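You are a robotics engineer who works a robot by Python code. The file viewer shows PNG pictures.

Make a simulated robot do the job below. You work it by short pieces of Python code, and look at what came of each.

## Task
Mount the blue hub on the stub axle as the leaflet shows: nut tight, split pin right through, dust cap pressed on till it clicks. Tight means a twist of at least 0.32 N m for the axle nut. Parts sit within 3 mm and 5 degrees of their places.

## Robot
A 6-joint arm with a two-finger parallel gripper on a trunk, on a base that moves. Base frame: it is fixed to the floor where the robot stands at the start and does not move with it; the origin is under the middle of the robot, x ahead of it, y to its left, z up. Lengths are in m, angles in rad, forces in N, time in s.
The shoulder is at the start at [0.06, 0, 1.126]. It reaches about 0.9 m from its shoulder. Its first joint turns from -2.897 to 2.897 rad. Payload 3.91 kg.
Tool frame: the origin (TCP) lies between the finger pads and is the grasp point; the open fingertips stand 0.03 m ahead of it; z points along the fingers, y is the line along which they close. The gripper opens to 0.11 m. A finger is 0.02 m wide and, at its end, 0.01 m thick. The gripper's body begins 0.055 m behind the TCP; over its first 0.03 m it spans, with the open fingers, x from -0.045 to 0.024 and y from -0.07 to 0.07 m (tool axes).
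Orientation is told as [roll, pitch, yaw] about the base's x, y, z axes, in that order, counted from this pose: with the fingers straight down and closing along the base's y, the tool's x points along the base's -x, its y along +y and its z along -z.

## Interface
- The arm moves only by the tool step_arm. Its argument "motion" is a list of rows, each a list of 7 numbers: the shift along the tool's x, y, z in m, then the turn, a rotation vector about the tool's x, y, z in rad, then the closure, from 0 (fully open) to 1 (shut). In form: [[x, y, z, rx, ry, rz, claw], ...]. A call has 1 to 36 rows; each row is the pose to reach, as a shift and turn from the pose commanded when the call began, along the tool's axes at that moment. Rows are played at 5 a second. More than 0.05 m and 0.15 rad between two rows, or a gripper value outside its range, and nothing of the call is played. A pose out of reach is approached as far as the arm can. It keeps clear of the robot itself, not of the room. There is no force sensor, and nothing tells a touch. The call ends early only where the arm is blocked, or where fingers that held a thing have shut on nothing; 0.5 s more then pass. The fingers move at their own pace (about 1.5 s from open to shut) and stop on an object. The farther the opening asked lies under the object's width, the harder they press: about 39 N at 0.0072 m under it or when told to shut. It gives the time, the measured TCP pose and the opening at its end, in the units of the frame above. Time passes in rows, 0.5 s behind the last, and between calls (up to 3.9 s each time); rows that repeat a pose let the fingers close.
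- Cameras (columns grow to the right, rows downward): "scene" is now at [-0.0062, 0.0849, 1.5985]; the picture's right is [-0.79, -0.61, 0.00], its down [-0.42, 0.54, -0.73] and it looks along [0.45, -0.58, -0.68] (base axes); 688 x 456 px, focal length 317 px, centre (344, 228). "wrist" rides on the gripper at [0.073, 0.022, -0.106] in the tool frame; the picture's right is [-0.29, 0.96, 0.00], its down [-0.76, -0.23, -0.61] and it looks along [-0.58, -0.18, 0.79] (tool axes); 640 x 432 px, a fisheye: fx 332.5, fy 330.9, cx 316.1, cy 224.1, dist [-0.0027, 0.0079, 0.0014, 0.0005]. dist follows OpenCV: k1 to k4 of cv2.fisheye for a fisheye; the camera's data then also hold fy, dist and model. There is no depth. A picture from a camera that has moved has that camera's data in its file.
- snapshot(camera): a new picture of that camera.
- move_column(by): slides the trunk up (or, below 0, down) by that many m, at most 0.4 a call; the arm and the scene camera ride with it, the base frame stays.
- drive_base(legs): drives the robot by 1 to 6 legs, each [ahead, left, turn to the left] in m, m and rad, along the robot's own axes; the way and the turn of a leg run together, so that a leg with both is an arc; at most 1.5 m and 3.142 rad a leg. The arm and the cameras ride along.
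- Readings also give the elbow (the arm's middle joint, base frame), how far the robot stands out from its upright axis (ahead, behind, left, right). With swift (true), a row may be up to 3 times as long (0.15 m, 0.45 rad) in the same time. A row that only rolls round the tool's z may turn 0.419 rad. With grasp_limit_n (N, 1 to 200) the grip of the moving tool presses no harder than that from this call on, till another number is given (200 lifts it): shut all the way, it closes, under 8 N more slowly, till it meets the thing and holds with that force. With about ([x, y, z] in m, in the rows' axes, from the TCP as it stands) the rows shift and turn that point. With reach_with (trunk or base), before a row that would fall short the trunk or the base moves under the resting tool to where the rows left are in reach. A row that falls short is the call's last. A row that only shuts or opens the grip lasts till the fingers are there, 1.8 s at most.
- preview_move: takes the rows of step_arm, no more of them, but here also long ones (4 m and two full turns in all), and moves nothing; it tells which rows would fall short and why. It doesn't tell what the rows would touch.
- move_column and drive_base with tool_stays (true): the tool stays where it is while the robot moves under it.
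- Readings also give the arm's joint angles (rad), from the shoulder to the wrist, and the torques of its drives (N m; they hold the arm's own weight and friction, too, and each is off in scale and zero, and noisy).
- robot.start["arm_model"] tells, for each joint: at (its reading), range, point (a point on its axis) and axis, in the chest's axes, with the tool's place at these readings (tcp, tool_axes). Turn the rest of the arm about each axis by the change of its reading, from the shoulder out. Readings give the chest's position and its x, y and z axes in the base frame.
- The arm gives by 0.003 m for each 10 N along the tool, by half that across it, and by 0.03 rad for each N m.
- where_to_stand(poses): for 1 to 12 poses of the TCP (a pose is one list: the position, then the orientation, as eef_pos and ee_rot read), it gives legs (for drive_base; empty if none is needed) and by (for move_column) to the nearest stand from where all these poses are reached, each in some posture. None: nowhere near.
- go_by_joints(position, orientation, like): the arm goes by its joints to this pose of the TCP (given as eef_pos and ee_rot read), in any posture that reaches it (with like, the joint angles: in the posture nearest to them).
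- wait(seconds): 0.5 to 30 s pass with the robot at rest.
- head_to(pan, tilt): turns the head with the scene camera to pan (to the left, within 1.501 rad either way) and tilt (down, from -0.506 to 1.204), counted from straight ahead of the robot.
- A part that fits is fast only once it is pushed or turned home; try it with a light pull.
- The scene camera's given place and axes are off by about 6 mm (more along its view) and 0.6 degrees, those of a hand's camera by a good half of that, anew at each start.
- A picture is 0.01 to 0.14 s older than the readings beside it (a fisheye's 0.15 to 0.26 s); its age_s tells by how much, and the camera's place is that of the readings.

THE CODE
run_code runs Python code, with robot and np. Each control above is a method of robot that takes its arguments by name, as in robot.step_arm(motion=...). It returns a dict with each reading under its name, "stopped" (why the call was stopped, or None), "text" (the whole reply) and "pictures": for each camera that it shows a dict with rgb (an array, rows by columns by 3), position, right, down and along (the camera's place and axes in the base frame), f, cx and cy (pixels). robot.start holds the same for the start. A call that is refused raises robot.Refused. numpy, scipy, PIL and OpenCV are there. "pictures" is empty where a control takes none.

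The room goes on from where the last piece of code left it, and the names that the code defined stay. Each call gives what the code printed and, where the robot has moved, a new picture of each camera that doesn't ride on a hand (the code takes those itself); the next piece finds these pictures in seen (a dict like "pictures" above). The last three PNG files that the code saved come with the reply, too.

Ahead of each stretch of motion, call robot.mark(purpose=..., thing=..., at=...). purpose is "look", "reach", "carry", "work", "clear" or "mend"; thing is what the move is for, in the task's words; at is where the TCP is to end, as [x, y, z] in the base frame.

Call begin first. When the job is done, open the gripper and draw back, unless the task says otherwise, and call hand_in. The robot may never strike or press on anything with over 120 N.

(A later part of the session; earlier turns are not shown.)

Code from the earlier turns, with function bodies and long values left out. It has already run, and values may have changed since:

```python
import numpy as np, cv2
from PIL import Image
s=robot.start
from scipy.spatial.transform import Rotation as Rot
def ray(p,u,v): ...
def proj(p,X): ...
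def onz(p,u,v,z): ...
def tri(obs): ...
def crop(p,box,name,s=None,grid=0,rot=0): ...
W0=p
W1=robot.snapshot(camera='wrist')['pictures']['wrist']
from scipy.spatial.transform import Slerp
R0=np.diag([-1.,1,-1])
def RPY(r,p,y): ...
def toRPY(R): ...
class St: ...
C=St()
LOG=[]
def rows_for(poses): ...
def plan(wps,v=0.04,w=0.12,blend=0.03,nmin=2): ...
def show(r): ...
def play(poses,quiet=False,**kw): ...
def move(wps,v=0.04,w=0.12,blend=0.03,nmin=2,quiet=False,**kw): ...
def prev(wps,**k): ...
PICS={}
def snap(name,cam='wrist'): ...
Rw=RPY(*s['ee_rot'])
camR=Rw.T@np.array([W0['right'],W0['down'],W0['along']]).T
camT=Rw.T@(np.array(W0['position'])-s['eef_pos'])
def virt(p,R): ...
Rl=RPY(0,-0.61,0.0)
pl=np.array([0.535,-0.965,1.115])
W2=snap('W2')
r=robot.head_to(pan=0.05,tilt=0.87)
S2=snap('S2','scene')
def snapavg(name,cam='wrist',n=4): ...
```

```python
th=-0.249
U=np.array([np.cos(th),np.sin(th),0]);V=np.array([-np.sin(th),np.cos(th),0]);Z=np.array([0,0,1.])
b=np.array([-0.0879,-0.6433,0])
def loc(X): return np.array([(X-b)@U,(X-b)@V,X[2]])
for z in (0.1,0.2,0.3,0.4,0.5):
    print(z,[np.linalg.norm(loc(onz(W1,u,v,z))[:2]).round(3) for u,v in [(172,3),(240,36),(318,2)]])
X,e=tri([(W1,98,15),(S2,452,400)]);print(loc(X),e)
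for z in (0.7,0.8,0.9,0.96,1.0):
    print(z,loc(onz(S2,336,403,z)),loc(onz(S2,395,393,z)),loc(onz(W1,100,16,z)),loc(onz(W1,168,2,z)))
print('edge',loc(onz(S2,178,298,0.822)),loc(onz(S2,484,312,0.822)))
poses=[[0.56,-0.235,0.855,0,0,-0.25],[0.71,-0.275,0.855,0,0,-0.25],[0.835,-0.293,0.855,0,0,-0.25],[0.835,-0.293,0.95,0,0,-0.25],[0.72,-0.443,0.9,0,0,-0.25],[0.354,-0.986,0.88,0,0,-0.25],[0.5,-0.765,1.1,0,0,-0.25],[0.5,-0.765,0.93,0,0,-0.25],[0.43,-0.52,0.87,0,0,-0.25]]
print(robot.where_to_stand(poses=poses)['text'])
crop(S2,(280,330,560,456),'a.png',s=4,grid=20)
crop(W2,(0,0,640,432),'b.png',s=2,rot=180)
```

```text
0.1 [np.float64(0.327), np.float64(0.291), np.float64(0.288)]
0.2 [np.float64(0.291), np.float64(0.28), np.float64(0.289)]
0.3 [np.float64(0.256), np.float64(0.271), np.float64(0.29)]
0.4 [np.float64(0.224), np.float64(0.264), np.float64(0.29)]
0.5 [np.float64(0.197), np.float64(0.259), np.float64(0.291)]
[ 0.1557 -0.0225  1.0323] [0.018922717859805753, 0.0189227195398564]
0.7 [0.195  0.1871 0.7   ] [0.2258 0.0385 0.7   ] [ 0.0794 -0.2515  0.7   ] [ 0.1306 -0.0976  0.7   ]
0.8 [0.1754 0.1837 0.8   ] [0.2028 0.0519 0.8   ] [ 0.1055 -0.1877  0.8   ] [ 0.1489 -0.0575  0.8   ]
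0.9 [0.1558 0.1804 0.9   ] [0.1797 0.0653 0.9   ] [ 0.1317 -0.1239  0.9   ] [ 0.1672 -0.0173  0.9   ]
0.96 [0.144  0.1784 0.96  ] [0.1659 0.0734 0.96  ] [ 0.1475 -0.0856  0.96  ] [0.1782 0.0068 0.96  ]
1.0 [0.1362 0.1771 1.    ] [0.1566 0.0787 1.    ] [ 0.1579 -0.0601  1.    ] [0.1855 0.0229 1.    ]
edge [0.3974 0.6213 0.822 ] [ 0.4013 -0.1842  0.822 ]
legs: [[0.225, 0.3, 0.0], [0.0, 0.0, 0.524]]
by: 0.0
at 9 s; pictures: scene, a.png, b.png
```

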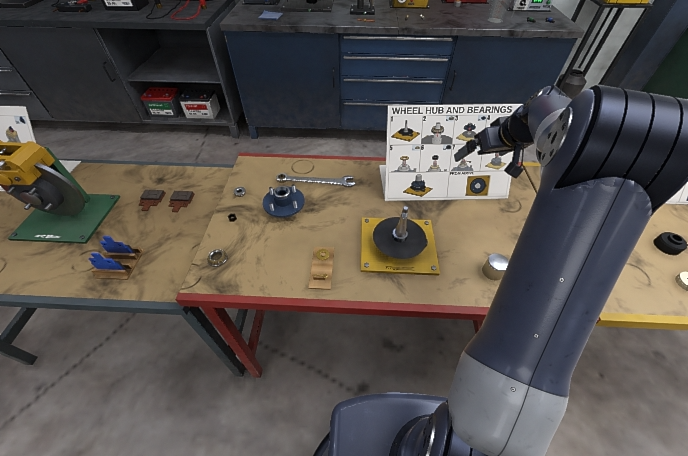

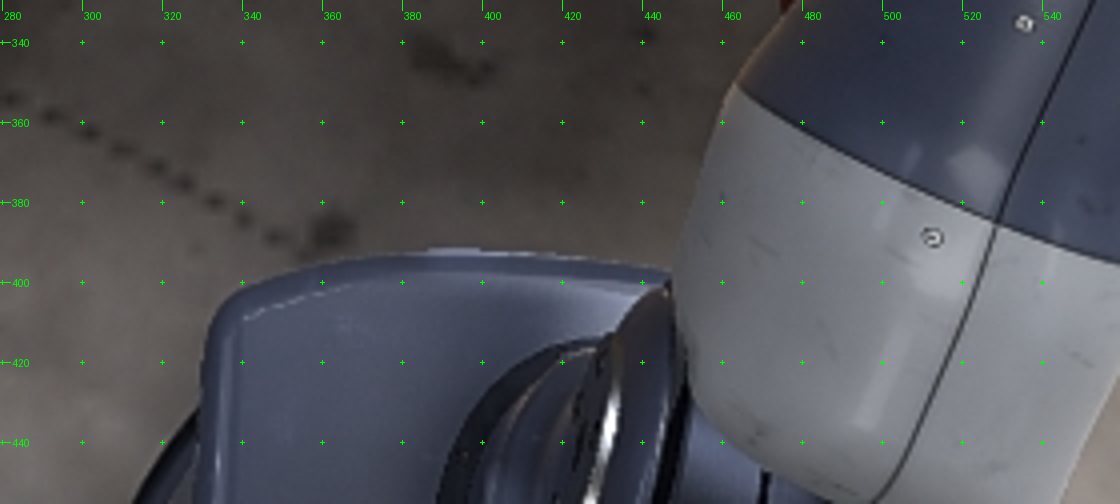

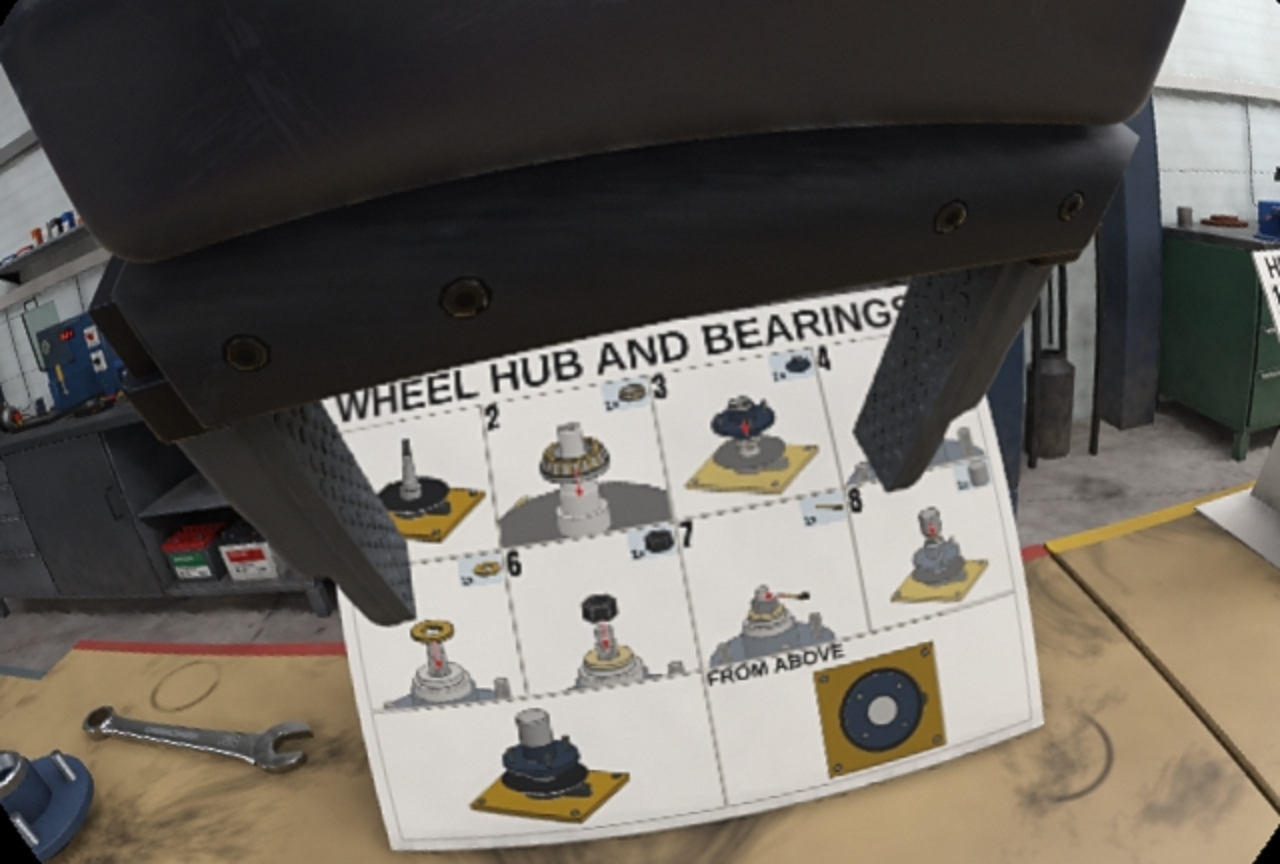

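```python
robot.mark(purpose='reach',thing='inner bearing',at=[0.56,-0.235,0.86])
r=robot.drive_base(legs=[[0.15,0.27,0.0]],tool_stays=True); C.last=r
print(r['text'])
```

```text
t: 15.9
eef_pos: [0.5338, -0.9678, 1.1154]
ee_rot: [0.001, -0.611, 0.0]
opening: 0.1099
joint angles: [0.908, 0.88, 0.0, 0.892, 0.604, 1.168, -1.339]
joint torques: [0.42, -22.93, -0.19, -8.12, 0.58, -0.15, -0.02]
elbow: [0.2857, -0.6693, 1.3808]
trunk travel left (down, up): [-0.566, 0.024]
robot x, y, heading: [0.122, -0.4171, -0.243]
stands out: [0.574, 0.296, 0.296, 0.518]
chest position: [0.1215, -0.4189, 1.1258]
chest axes: [[0.9702, -0.2424, -0.0006], [0.2424, 0.9702, 0.0007], [0.0004, -0.0008, 1.0]]
head pan, tilt: [0.051, 0.869]
at 16 s; pictures: scene
```

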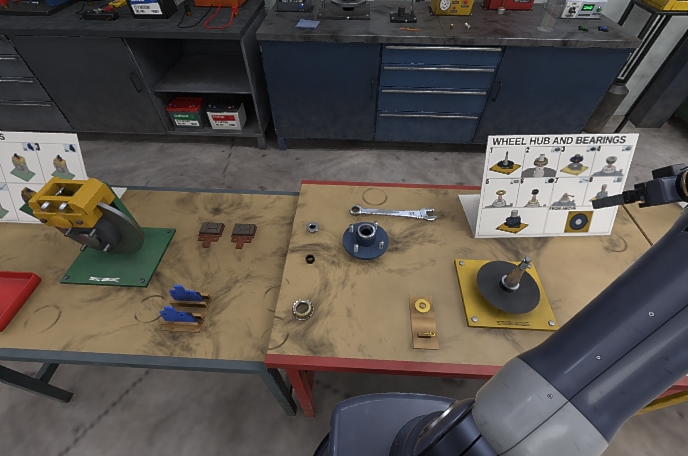

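```python
S3=snapavg('S3','scene'); W3=snapavg('W3')
AM=s['arm_model']
def fk(q):
    T=np.eye(4)
    for i in range(7):
        a=np.array(AM['axis'][i]); 
        if np.linalg.norm(a)<.5: continue
        a=a/np.linalg.norm(a); pt=np.array(AM['point'][i]); R=Rot.from_rotvec(a*(q[i]-AM['at'][i])).as_matrix()
        M=np.eye(4);M[:3,:3]=R;M[:3,3]=pt-R@pt; T=T@M
    E=np.eye(4);E[:3,:3]=np.array(AM['tool_axes']).T;E[:3,3]=AM['tcp']
    return T@E
print(tri([(S2,405,207.5),(S3,526,259.5)]))
p1=np.array([0.50,-0.84,1.06]); R1=RPY(0,-0.15,-0.1)
print(proj(virt(p1,R1),[[0.498,-0.765,0.99],[0.498,-0.765,0.89],[0.354,-0.986,0.89]]))
robot.mark(purpose='reach',thing='inner bearing',at=[0.56,-0.235,0.86])
r=move([(p1,R1,0)])
W4=snapavg('W4'); crop(W4,(0,0,640,432),'a.png',s=2,grid=40)
crop(S3,(440,120,650,340),'b.png',s=5,grid=20)
```

```text
(array([ 0.5059, -0.7636,  0.9848]), [0.0018758796552602098, 0.0018729288441091908])
[[435.035   82.5095]
 [391.6652  37.6087]
 [ 75.4433  14.441 ]]
t 18.1 pos [0.4995, -0.8406, 1.0616] rot [-0.001, -0.149, -0.096] open 0.1099 stopped None
   cmd [ 0.5  -0.84  1.06] [-0.   -0.15 -0.1 ] err mm [-0.5 -0.6  1.6]
   q [0.705, 0.674, 0.0, 1.319, 0.129, 1.052, -0.913] tau [-0.17, -17.93, -0.35, -7.04, 0.1, -0.2, 0.03] chest [0.1216, -0.4186, 1.1258]
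at 18 s; pictures: scene, a.png, b.png
```

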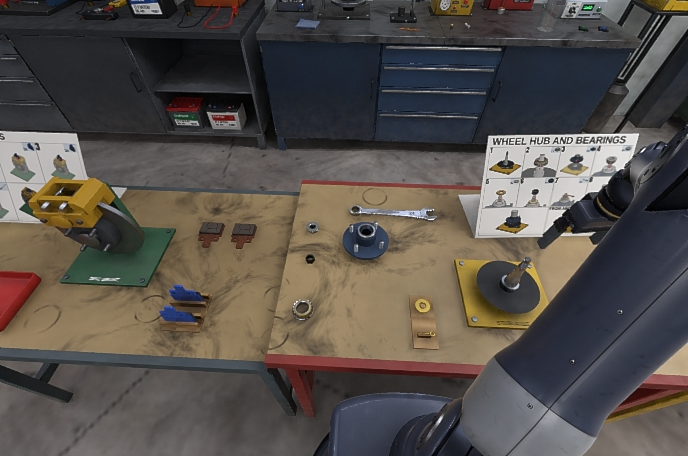

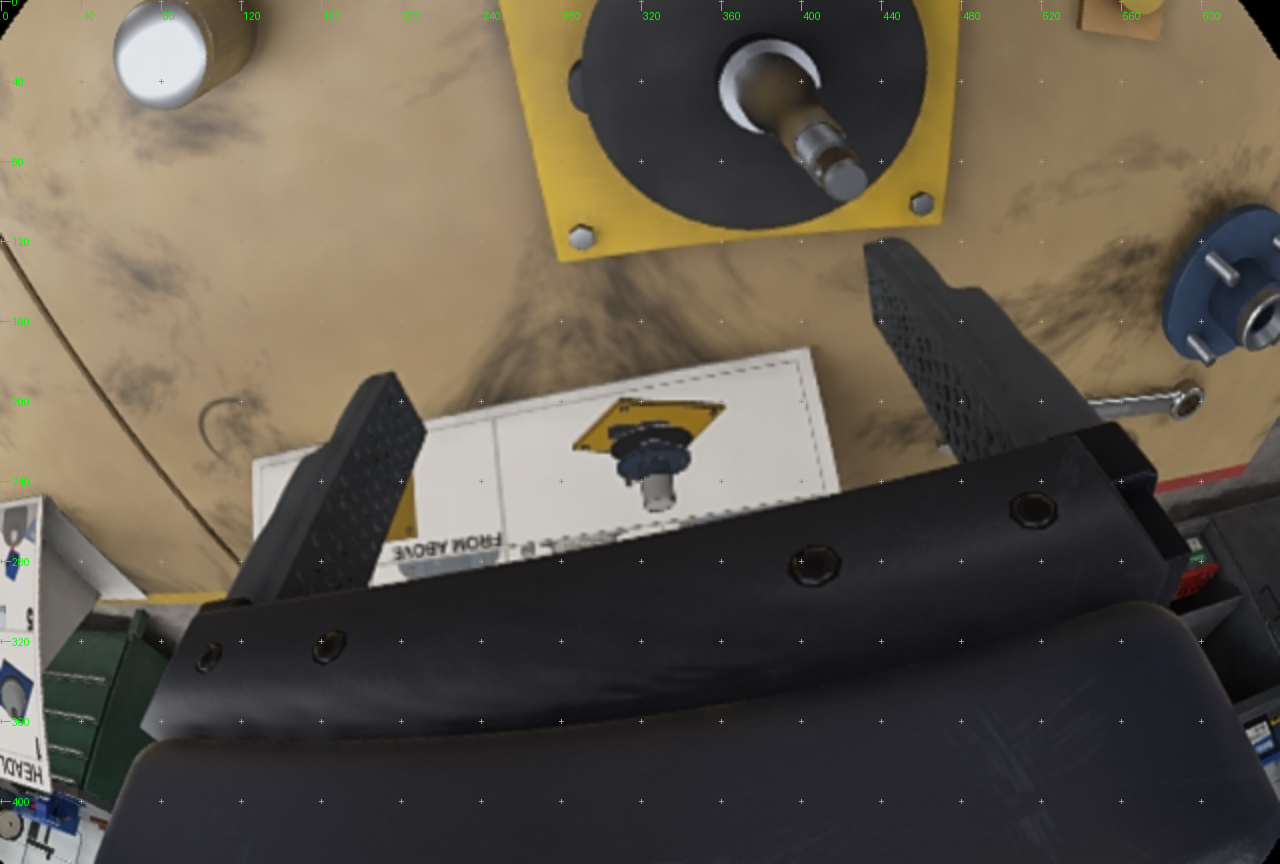

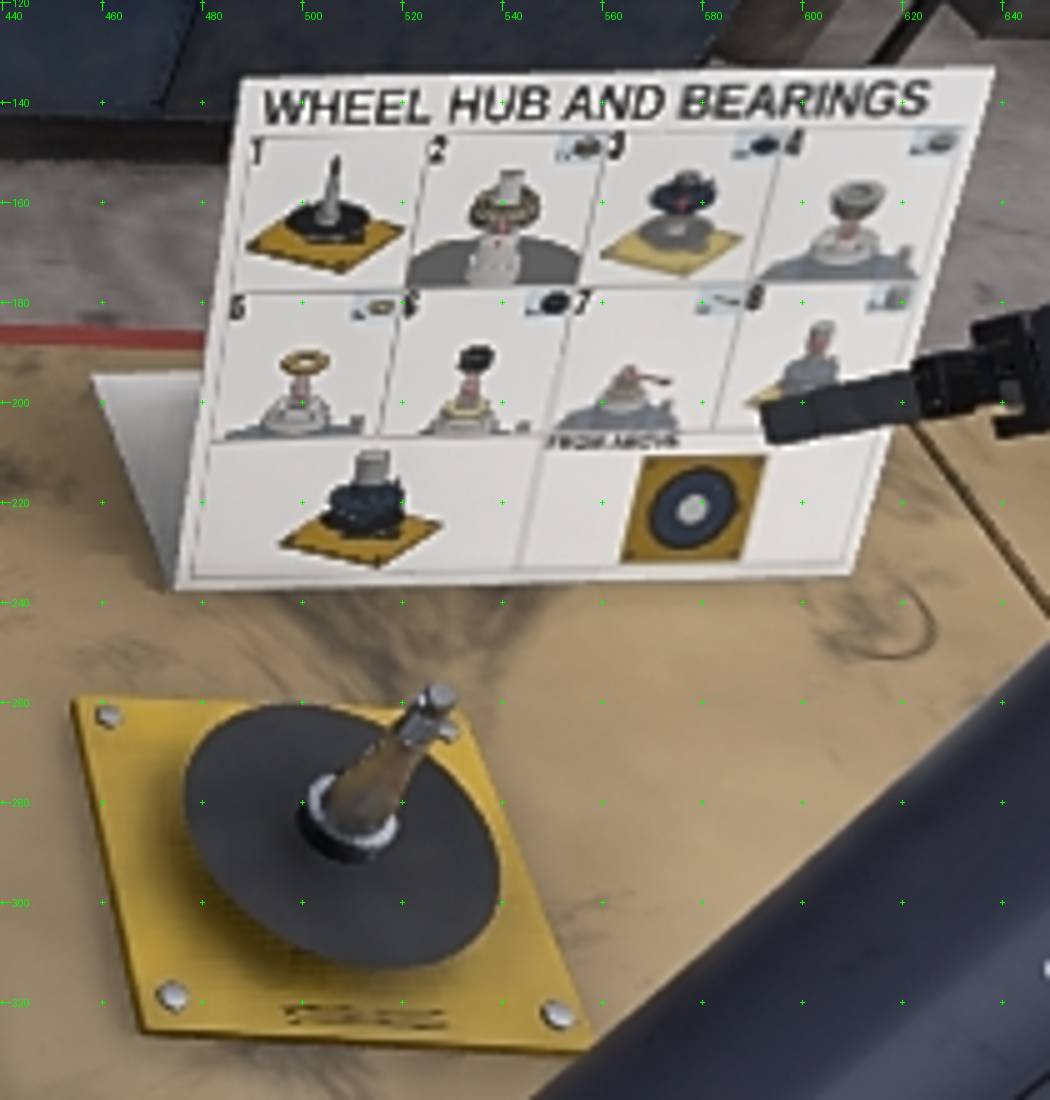

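```python
crop(W4,(340,5,460,115),'a.png',s=9,grid=10)
p2=np.array([0.52,-0.62,1.05]); R2=RPY(0,-0.2,-0.25)
print(proj(virt(p2,R2),[[0.503,-0.767,0.99],[0.503,-0.767,0.89],[0.5,-0.54,0.845],[0.43,-0.52,0.85]]))
r=move([(p2,R2,0)])
W5=snapavg('W5'); crop(W5,(0,0,640,432),'b.png',s=2,grid=40)
```

```text
[[121.4463 221.3466]
 [158.5782 141.3752]
 [370.435  -12.5118]
 [351.7504 -93.7521]]
t 20.1 pos [0.5212, -0.6207, 1.0511] rot [0.0, -0.194, -0.248] open 0.1099 stopped None
   cmd [ 0.52 -0.62  1.05] [ 0.   -0.2  -0.25] err mm [ 1.2 -0.7  1.1]
   q [0.284, 0.361, 0.0, 1.848, 0.08, 0.745, -0.335] tau [0.64, -11.54, -0.22, -6.56, 0.13, -0.13, -0.04] chest [0.1226, -0.4176, 1.1258]
at 20 s; pictures: scene, a.png, b.png
```

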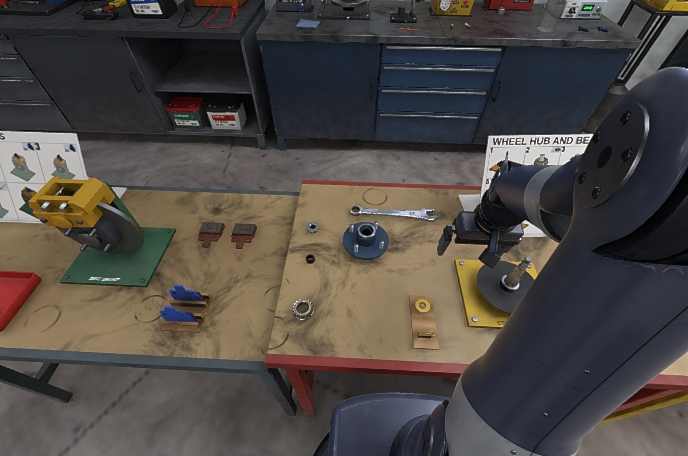

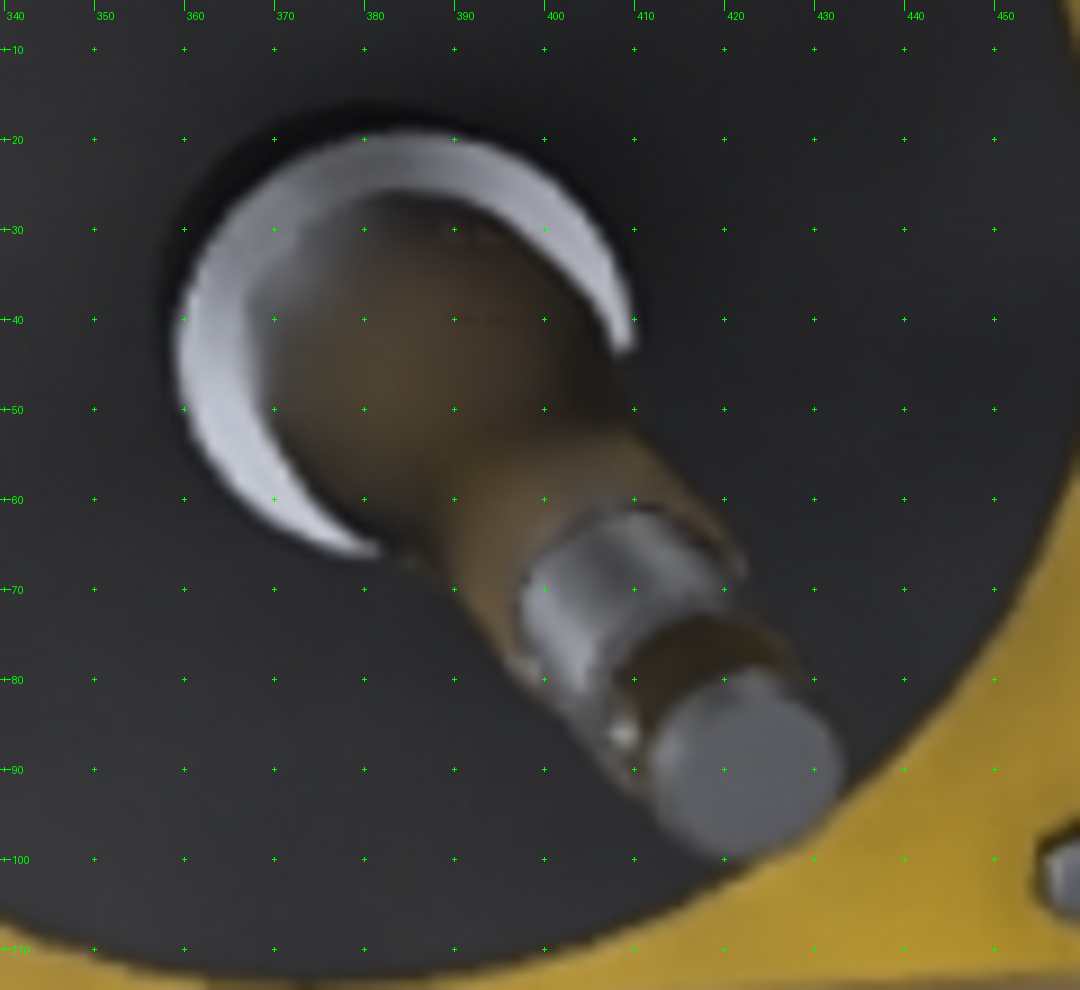

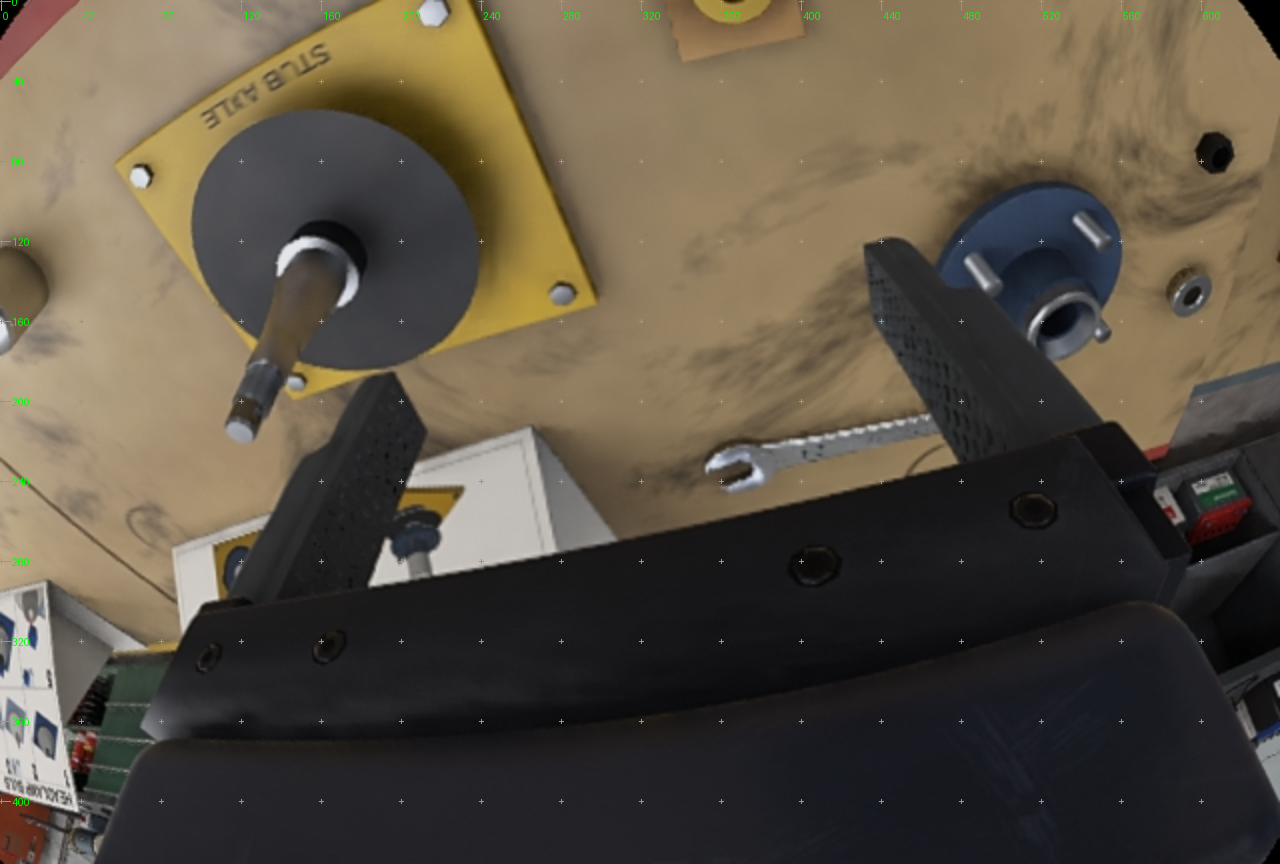

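```python
crop(W5,(95,100,205,230),'a.png',s=8,grid=10)
print('top',tri([(W4,422.5,89.5),(W5,120,214.5)]))
print('shoulder',tri([(W4,384.5,42.7),(W5,158.5,137)]))
print('screw FL',tri([(W4,461,101.5),(W5,281,146.5)]))
print('screw FR',tri([(W4,290.5,118.5),(W5,147.5,190.5)]))
for nm in ['W2','W3','W4','W5']:
    p=PICS[nm]; rd=p['rd']; T=fk(rd['joint angles']); Rc=np.array(rd['chest axes']).T
    print(nm,np.array(rd['chest position'])+Rc@T[:3,3],toRPY(Rc@T[:3,:3]),rd['eef_pos'],rd['ee_rot'],rd['chest axes'][0],rd['robot x, y, heading'])
    Rr=RPY(*rd['ee_rot']); print('    ',Rr.T@(np.array(p['position'])-rd['eef_pos']), Rot.from_matrix(camR.T@Rr.T@np.array([p['right'],p['down'],p['along']]).T).as_rotvec())
```

```text
top (array([ 0.5036, -0.7733,  0.9824]), [0.0009852392509252764, 0.0009850928668674044])
shoulder (array([ 0.5036, -0.7725,  0.879 ]), [0.0005879762775467627, 0.0005877036439455243])
screw FL (array([ 0.6082, -0.701 ,  0.8348]), [0.0009912458987405334, 0.0009902620499880716])
screw FR (array([ 0.5625, -0.8857,  0.8318]), [0.0012755907866073728, 0.0012758624626416973])
W2 [ 0.5376 -0.9649  1.1148] [ 0.0004 -0.6091  0.0005] [0.537, -0.9649, 1.115] [0.0, -0.608, -0.001] [0.9702, -0.2423, -0.0009] [-0.0879, -0.6431, -0.249]
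     [ 0.0717  0.0221 -0.1069] [0.0026 0.0008 0.0002]
W3 [ 0.534  -0.9686  1.1155] [ 0.0005 -0.6088 -0.0001] [0.5338, -0.9678, 1.1154] [0.001, -0.611, 0.0] [0.9702, -0.2424, -0.0006] [0.122, -0.4171, -0.243]
     [ 0.0724  0.0229 -0.1051] [ 0.0036 -0.0017  0.0021]
W4 [ 0.4997 -0.842   1.0608] [-0.0006 -0.1497 -0.0954] [0.4995, -0.8406, 1.0616] [-0.001, -0.149, -0.096] [0.9702, -0.2424, -0.0006] [0.1219, -0.4172, -0.243]
     [ 0.072   0.0223 -0.1054] [0.0016 0.0002 0.0003]
W5 [ 0.5238 -0.6205  1.0515] [ 0.0003 -0.1963 -0.2476] [0.5212, -0.6207, 1.0511] [0.0, -0.194, -0.248] [0.9702, -0.2424, -0.0005] [0.1219, -0.4172, -0.243]
     [ 0.0733  0.0242 -0.106 ] [0.0008 0.0001 0.0017]
at 20 s; pictures: a.png
```

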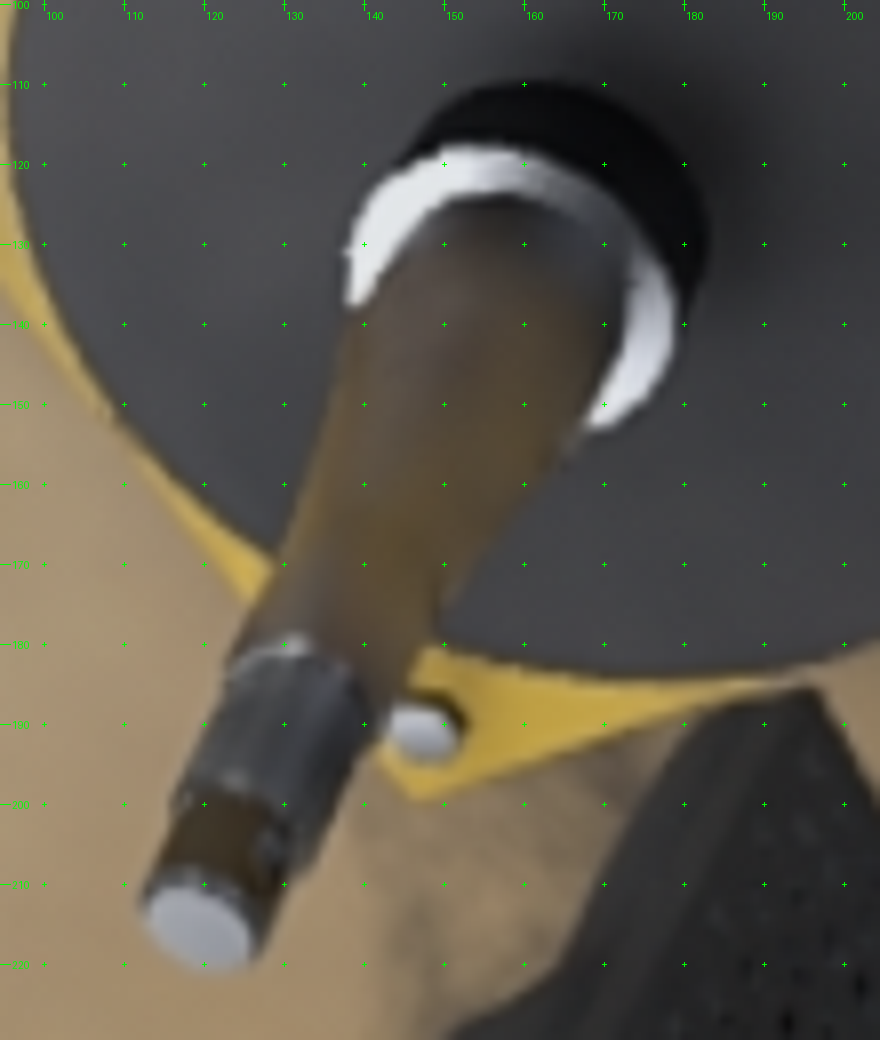

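```python
print(onz(S3,302.5,309,0.833),onz(W1,550.5,124.5,0.833))
r=move([([0.545,-0.47,1.0],RPY(0,0.25,-0.25),0.05)])
W6=snapavg('W6'); crop(W6,(0,0,640,432),'a.png',s=2,grid=40)
Rb=RPY(0,0.5,-0.25)
r=move([([0.570,-0.241,0.905],Rb,0.2)])
W7=snapavg('W7'); crop(W7,(0,0,640,432),'b.png',s=2,grid=40)
```

```text
[ 0.558 -0.237  0.833] [ 0.5569 -0.2443  0.833 ]
t 22.5 pos [0.5435, -0.4719, 1.001] rot [-0.003, 0.251, -0.248] open 0.1042 stopped None
   cmd [ 0.545 -0.47   1.   ] [-0.    0.25 -0.25] err mm [-1.5 -1.9  1. ]
   q [-0.119, 0.606, 0.0, 1.679, 0.03, 1.107, 0.105] tau [0.41, -15.84, -0.23, -5.23, 0.04, 0.33, -0.06] chest [0.1229, -0.4173, 1.1258]
t 24.7 pos [0.5675, -0.2403, 0.9048] rot [-0.003, 0.502, -0.254] open 0.0881 stopped None
   cmd [ 0.57  -0.241  0.905] [ 0.    0.5  -0.25] err mm [-2.5  0.7 -0.2]
   q [-0.574, 1.018, 0.0, 1.335, 0.284, 1.23, 0.426] tau [0.19, -20.89, -0.2, -4.63, 0.29, 0.41, -0.02] chest [0.1209, -0.4167, 1.1256]
at 25 s; pictures: scene, a.png, b.png
```

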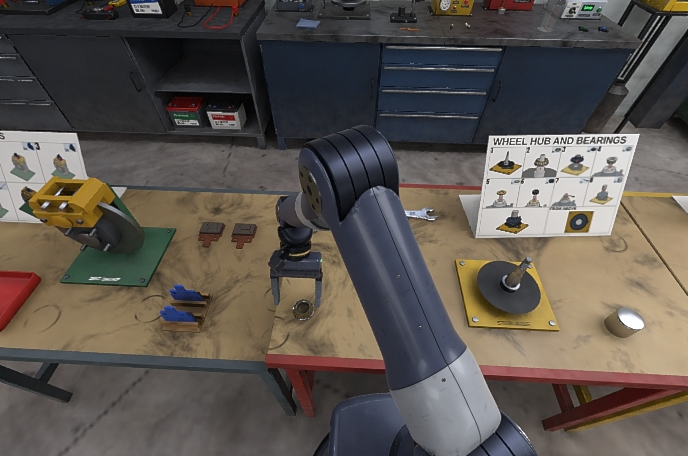

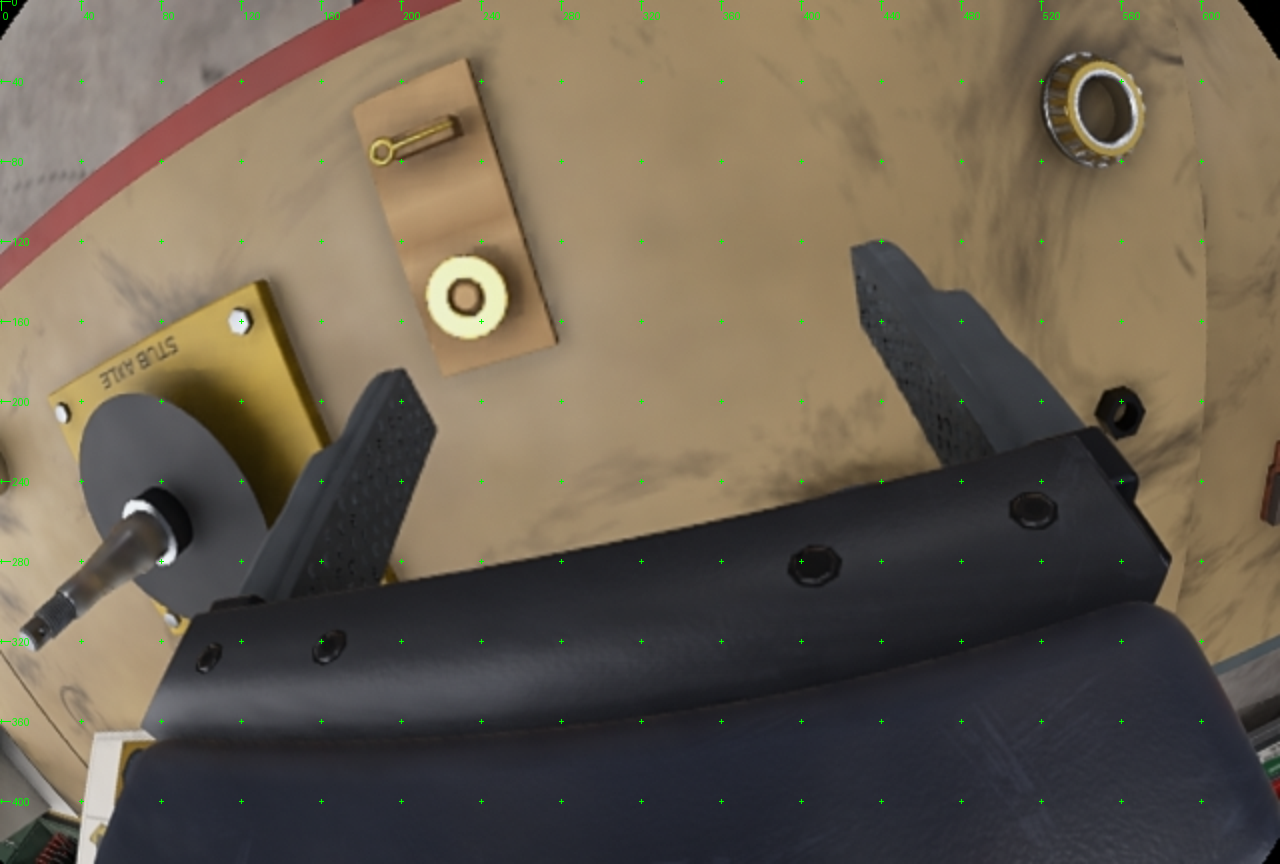

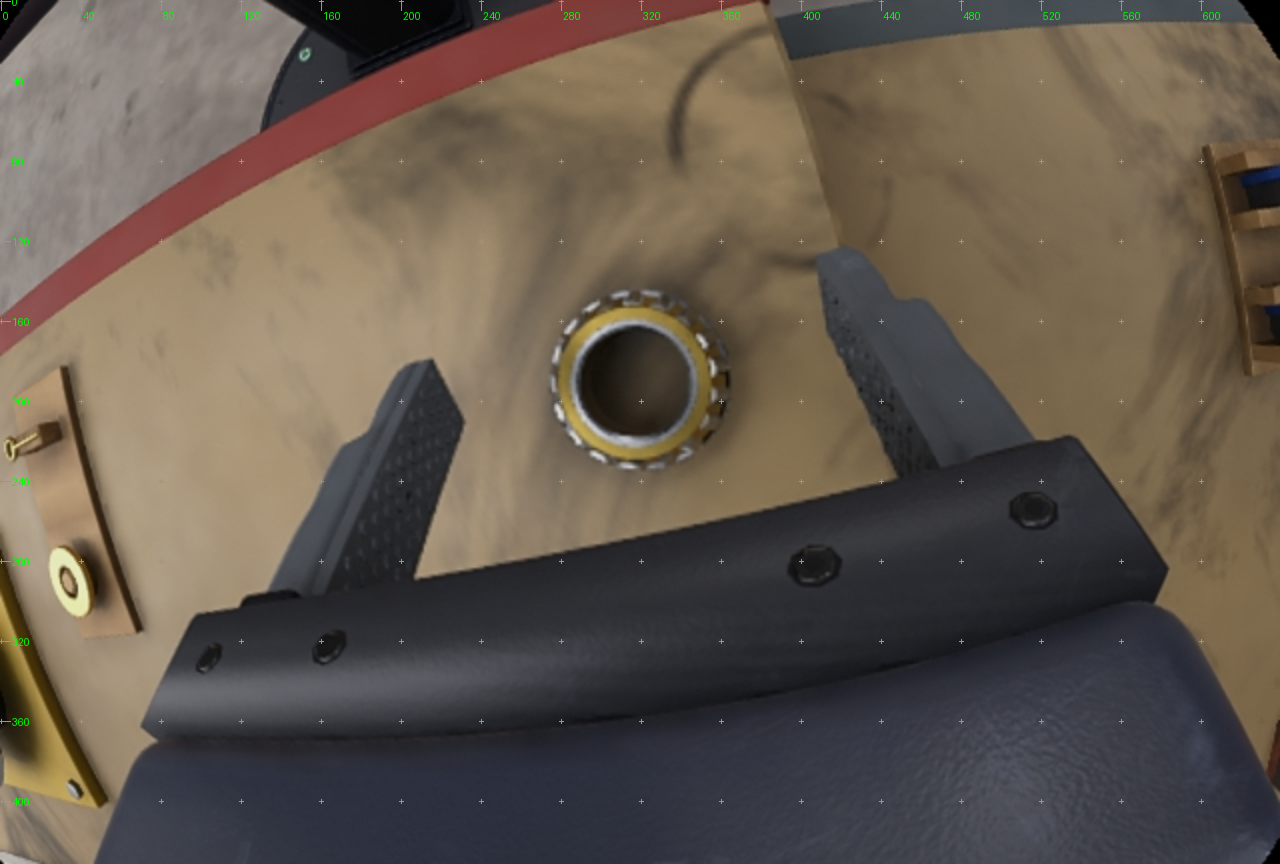

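```python
def handmask(p):
    m=np.full((432,640),255,np.uint8)
    cv2.fillPoly(m,[np.array([(40,432),(66,360),(94,300),(118,292),(160,212),(180,178),(222,172),(240,210),(214,282),(440,235),(404,165),(402,122),(450,112),(495,138),(540,205),(565,205),(600,275),(640,400),(640,432)])],0)
    yy,xx=np.mgrid[:432,:640]; m[np.hypot(xx-316,yy-224)>365]=0
    return m
def rect(p,z,x0,y0,nx,ny,res):
    X,Y=np.meshgrid(x0+res*np.arange(nx),y0+res*np.arange(ny),indexing='ij')
    uv=proj(p,np.c_[X.ravel(),Y.ravel(),np.full(X.size,z)]).reshape(nx,ny,2).astype(np.float32)
    im=cv2.remap(p['rgb'],uv[...,0],uv[...,1],cv2.INTER_CUBIC)
    m=cv2.remap(handmask(p) if p.get('model') else np.full(p['rgb'].shape[:2],255,np.uint8),uv[...,0],uv[...,1],cv2.INTER_NEAREST)
    return im,m
G=(0.822,0.3,-1.3,600,1200,0.001)
ims=[rect(PICS[n],*G) for n in ['W3','W4','W5','W6','W7']]+[rect(W1,*G)]
big=np.vstack([np.hstack([(ims[2*j+i][0]*(ims[2*j+i][1][...,None]>0))[::-1,::-1] for i in range(2)]) for j in range(3)])
Image.fromarray(big).resize((1600,1200)).save('a.png')
crop(W6,(170,165,240,235),'b.png',s=12,grid=10)
crop(W6,(410,105,480,175),'c.png',s=12,grid=10)
v0=virt(np.zeros(3),np.eye(3))
print(proj(v0,[[0.01,-0.0521,0.03],[-0.01,-0.0521,0.03],[0.01,0.0521,0.03],[-0.01,0.0521,0.03]]))
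```

```text
[[206.2481 189.8352]
 [223.3245 220.5874]
 [418.0286 132.6861]
 [423.6625 170.3231]]
at 25 s; pictures: a.png, b.png, c.png
```

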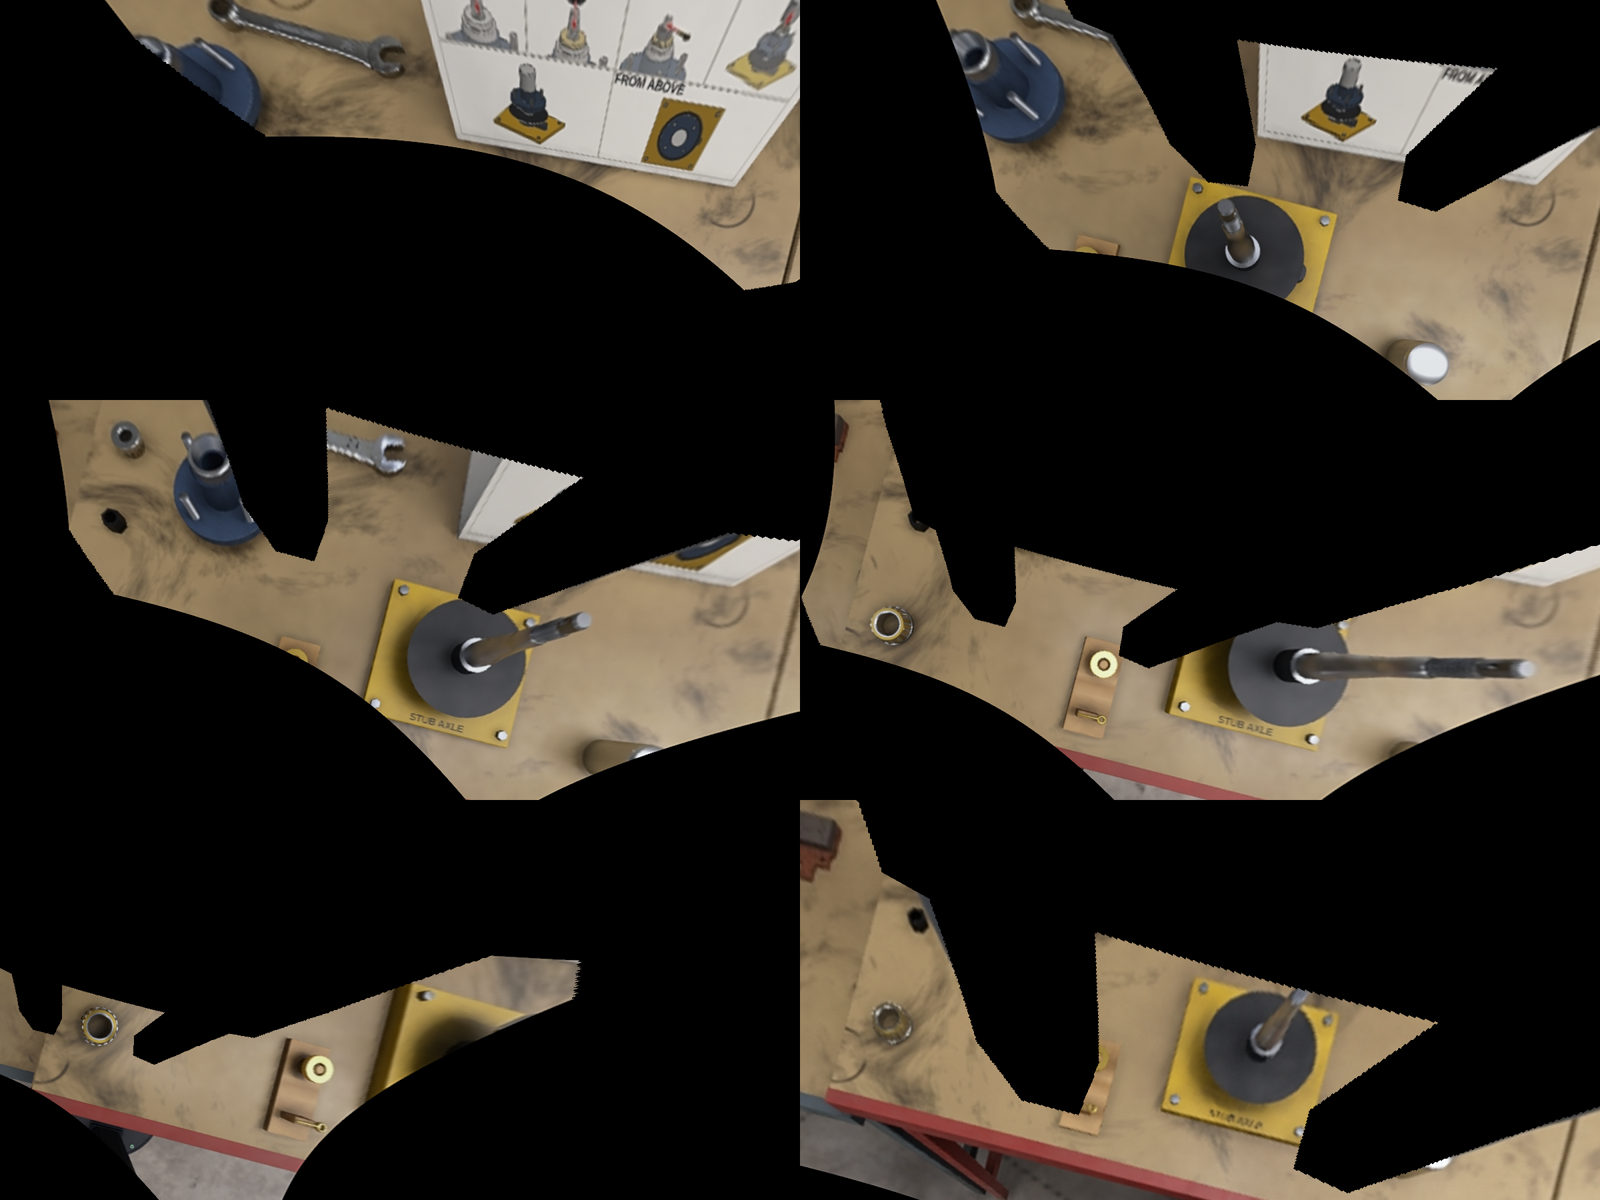

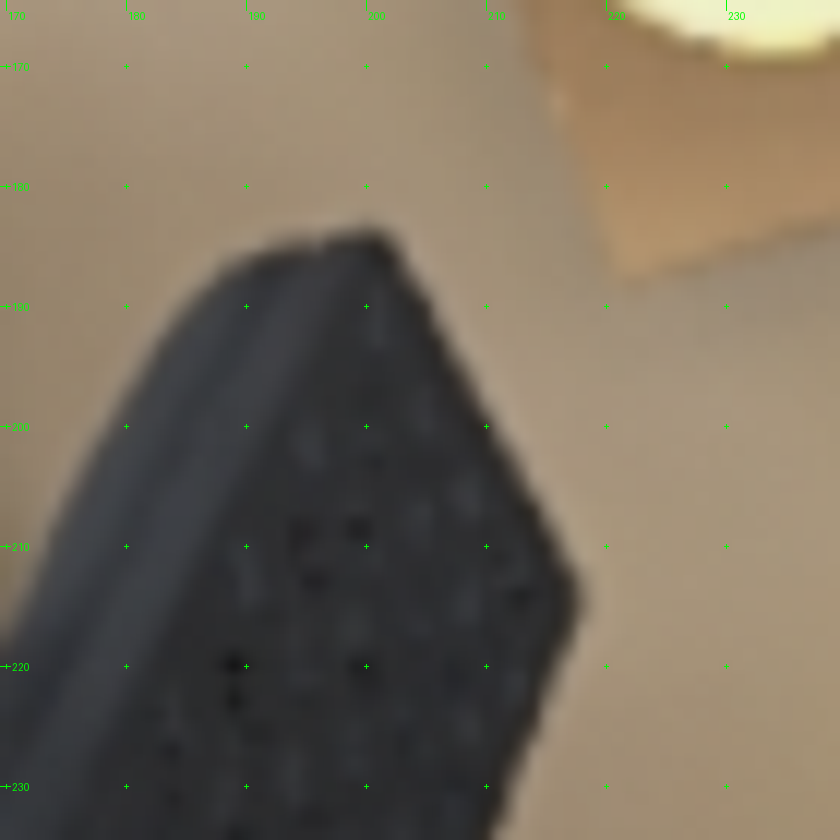

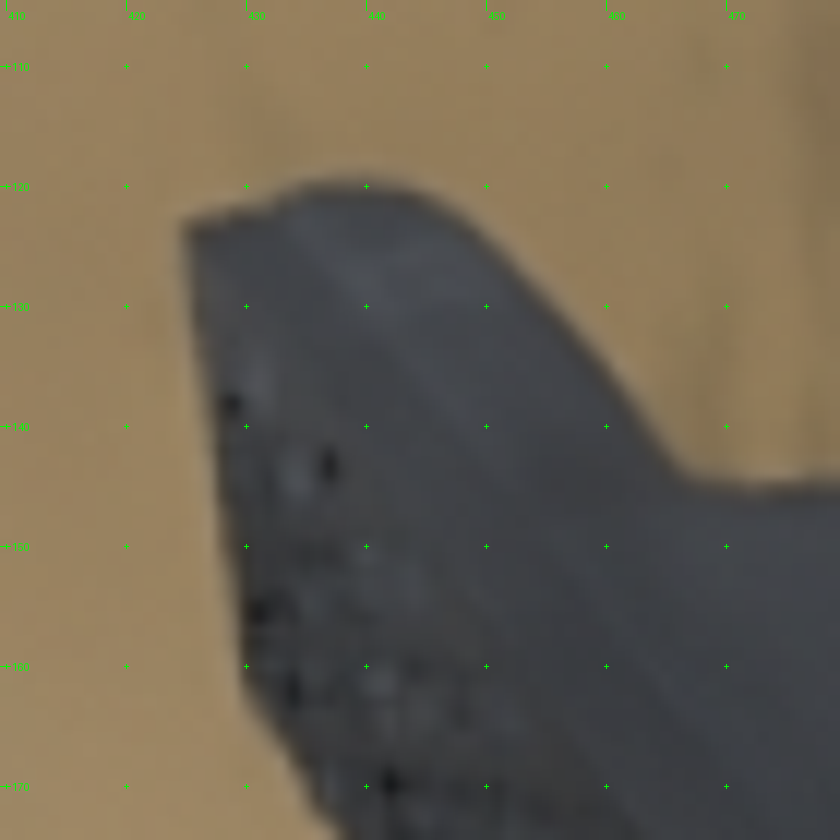

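```python
from scipy.ndimage import map_coordinates, gaussian_filter
from scipy.optimize import least_squares
from PIL import ImageDraw
def circ(c,r,n=72,N=None,a0=0,a1=360):
    a=np.radians(np.linspace(a0,a1,n,endpoint=(a1-a0)<360))
    if N is None: e1,e2=np.array([1.,0,0]),np.array([0,1.,0])
    else:
        N=np.array(N,float)/np.linalg.norm(N); e1=np.array([1.,0,0])-N[0]*N; e1/=np.linalg.norm(e1); e2=np.cross(N,e1)
    return np.array(c,float)+r*(np.outer(np.cos(a),e1)+np.outer(np.sin(a),e2))
def edges(p,uv,w=4,thr=6,mask=True,sign=0):
    t=np.gradient(uv,axis=0); t/=np.linalg.norm(t,axis=1)[:,None]; nrm=np.c_[t[:,1],-t[:,0]]
    if np.mean(np.sum(nrm*(uv-uv.mean(0)),1))<0: nrm=-nrm
    ss=np.arange(-w,w+.01,.25); im=gaussian_filter(p['rgb'].astype(float),(0.5,0.5,0)); m=handmask(p) if mask else None; out=[]
    for a,n in zip(uv,nrm):
        if not(w<a[0]<im.shape[1]-1-w and w<a[1]<im.shape[0]-1-w): continue
        if mask and m[int(a[1]),int(a[0])]==0: continue
        P=a+np.outer(ss,n)
        f=lambda P: np.stack([map_coordinates(im[...,k],[P[:,1],P[:,0]],order=1) for k in range(3)],1)
        d=f(P+.5*n)-f(P-.5*n)
        g=np.linalg.norm(d,axis=1) if sign==0 else np.maximum(0,sign*d.sum(1)/1.73)
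        i=np.argmax(g)
        if g[i]<thr or i<2 or i>len(ss)-3: continue
        j=slice(max(0,i-4),i+5); ww=np.maximum(g[j]-0.6*g[i],0)
        out.append(a+n*(ww@ss[j]/ww.sum()))
    return np.array(out).reshape(-1,2)
def rays(p,uv):
    uv=np.atleast_2d(uv); x=(uv[:,0]-p['cx'])/p['f']; y=(uv[:,1]-p['cy'])/p.get('fy',p['f'])
    if p.get('model')=='fisheye':
        td=np.hypot(x,y)+1e-12;k=p['dist'];t=td.copy()
        for _ in range(6): t=td/(1+k[0]*t**2+k[1]*t**4+k[2]*t**6+k[3]*t**8)
        d=np.c_[x/td*np.sin(t),y/td*np.sin(t),np.cos(t)]
    else: d=np.c_[x,y,np.ones_like(x)]; d/=np.linalg.norm(d,axis=1)[:,None]
    return d@np.array([p['right'],p['down'],p['along']])
def onzs(p,uv,z):
    d=rays(p,uv);o=np.array(p['position']);return o+d*((z-o[2])/d[:,2])[:,None]
def circres(p,uv,c,r):
    X=onzs(p,uv,c[2]); d=X-c; d/=np.linalg.norm(d,axis=1)[:,None]; Y=c+r*d
    a=np.atleast_2d(proj(p,Y)); t=np.atleast_2d(proj(p,Y+1e-4*np.cross(Z,d)))-a; t/=np.linalg.norm(t,axis=1)[:,None]
    return (uv-a)[:,0]*t[:,1]-(uv-a)[:,1]*t[:,0]
def over(p,box,name=None,curves=(),pts=(),s=None,cam=None,grid=0,gain=1):
    cam=cam or p
    q=dict(p); 
    if gain!=1: q['rgb']=(255*(p['rgb']/255.)**(1/gain)).astype(np.uint8)
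    box=tuple(int(b) for b in box)
    if s is None: s=max(1,int(min(1300/(box[2]-box[0]),1000/(box[3]-box[1]))))
    crop(q,box,'/tmp/t.bmp',s=s,grid=grid); im=Image.open('/tmp/t.bmp').convert('RGB'); d=ImageDraw.Draw(im)
    cols=[(255,0,0),(0,255,255),(255,0,255),(0,255,0),(255,255,0)]
    for i,cv_ in enumerate(curves):
        uv=(np.atleast_2d(proj(cam,cv_))-box[:2]+.5)*s
        for u,v in uv: d.ellipse([u-1,v-1,u+1,v+1],fill=cols[i%5])
    for P in pts:
        for u,v in (np.atleast_2d(P)-box[:2]+.5)*s: d.ellipse([u-1,v-1,u+1,v+1],fill=(0,255,0))
    if name: im.save(name)
    return im
def around(p,X,h):
    u,v=proj(p,X); return (int(u-h),int(v-h),int(u-h)+2*h,int(v-h)+2*h)
def sheet(ims,name,nc=3):
    w=max(i.width for i in ims);h=max(i.height for i in ims);nr=-(-len(ims)//nc)
    o=Image.new('RGB',(w*min(nc,len(ims)),h*nr))
    for k,i in enumerate(ims): o.paste(i,(w*(k%nc),h*(k//nc)))
    o.save(name)
print('washer',tri([(W6,233,148),(W7,35,290.5)]))
print('eye',tri([(W6,190.5,75.5),(W7,4.5,223.5)]))
print('bearing top',tri([(W6,552,53.5),(W7,317,191.5)]))
print('screw NL',tri([(W6,119.8,160.3),(W7,37,394.5),(W5,216.5,6)]))
print('screw NR',tri([(W6,31,206),(W5,70,88)]))
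ims=[over(W6,(520,20,584,84),s=7,grid=10),over(W6,(165,40,229,104),s=7,grid=10),over(W6,(200,116,264,180),s=7,grid=10),over(W6,(0,275,64,339),s=7,grid=10),over(W7,(0,180,64,244),s=7,grid=10),over(W7,(10,260,74,324),s=7,grid=10)]
sheet(ims,'a.png')
over(W7,(260,135,380,245),'b.png',s=8,grid=10)
sheet([over(W7,(195,170,245,220),s=10,grid=10),over(W7,(395,120,445,175),s=10,grid=10),over(W5,(175,178,225,228),s=10,grid=10),over(W5,(420,112,470,167),s=10,grid=10)],'c.png',2)
```

```text
washer (array([ 0.5021, -0.5491,  0.8384]), [0.0010211384937228378, 0.0010211845147598546])
eye (array([ 0.4247, -0.5441,  0.8439]), [0.001348114308467453, 0.001348183144312936])
bearing top (array([ 0.5596, -0.2467,  0.8422]), [0.0006876851551691254, 0.0006875861761966437])
screw NL (array([ 0.4978, -0.6297,  0.8806]), [0.04406184972000177, 0.09917114403129021, 0.0570811056478153])
screw NR (array([ 0.4   , -0.8316,  0.8474]), [0.0005760443152982819, 0.0005768816972151731])
at 25 s; pictures: a.png, b.png, c.png
```

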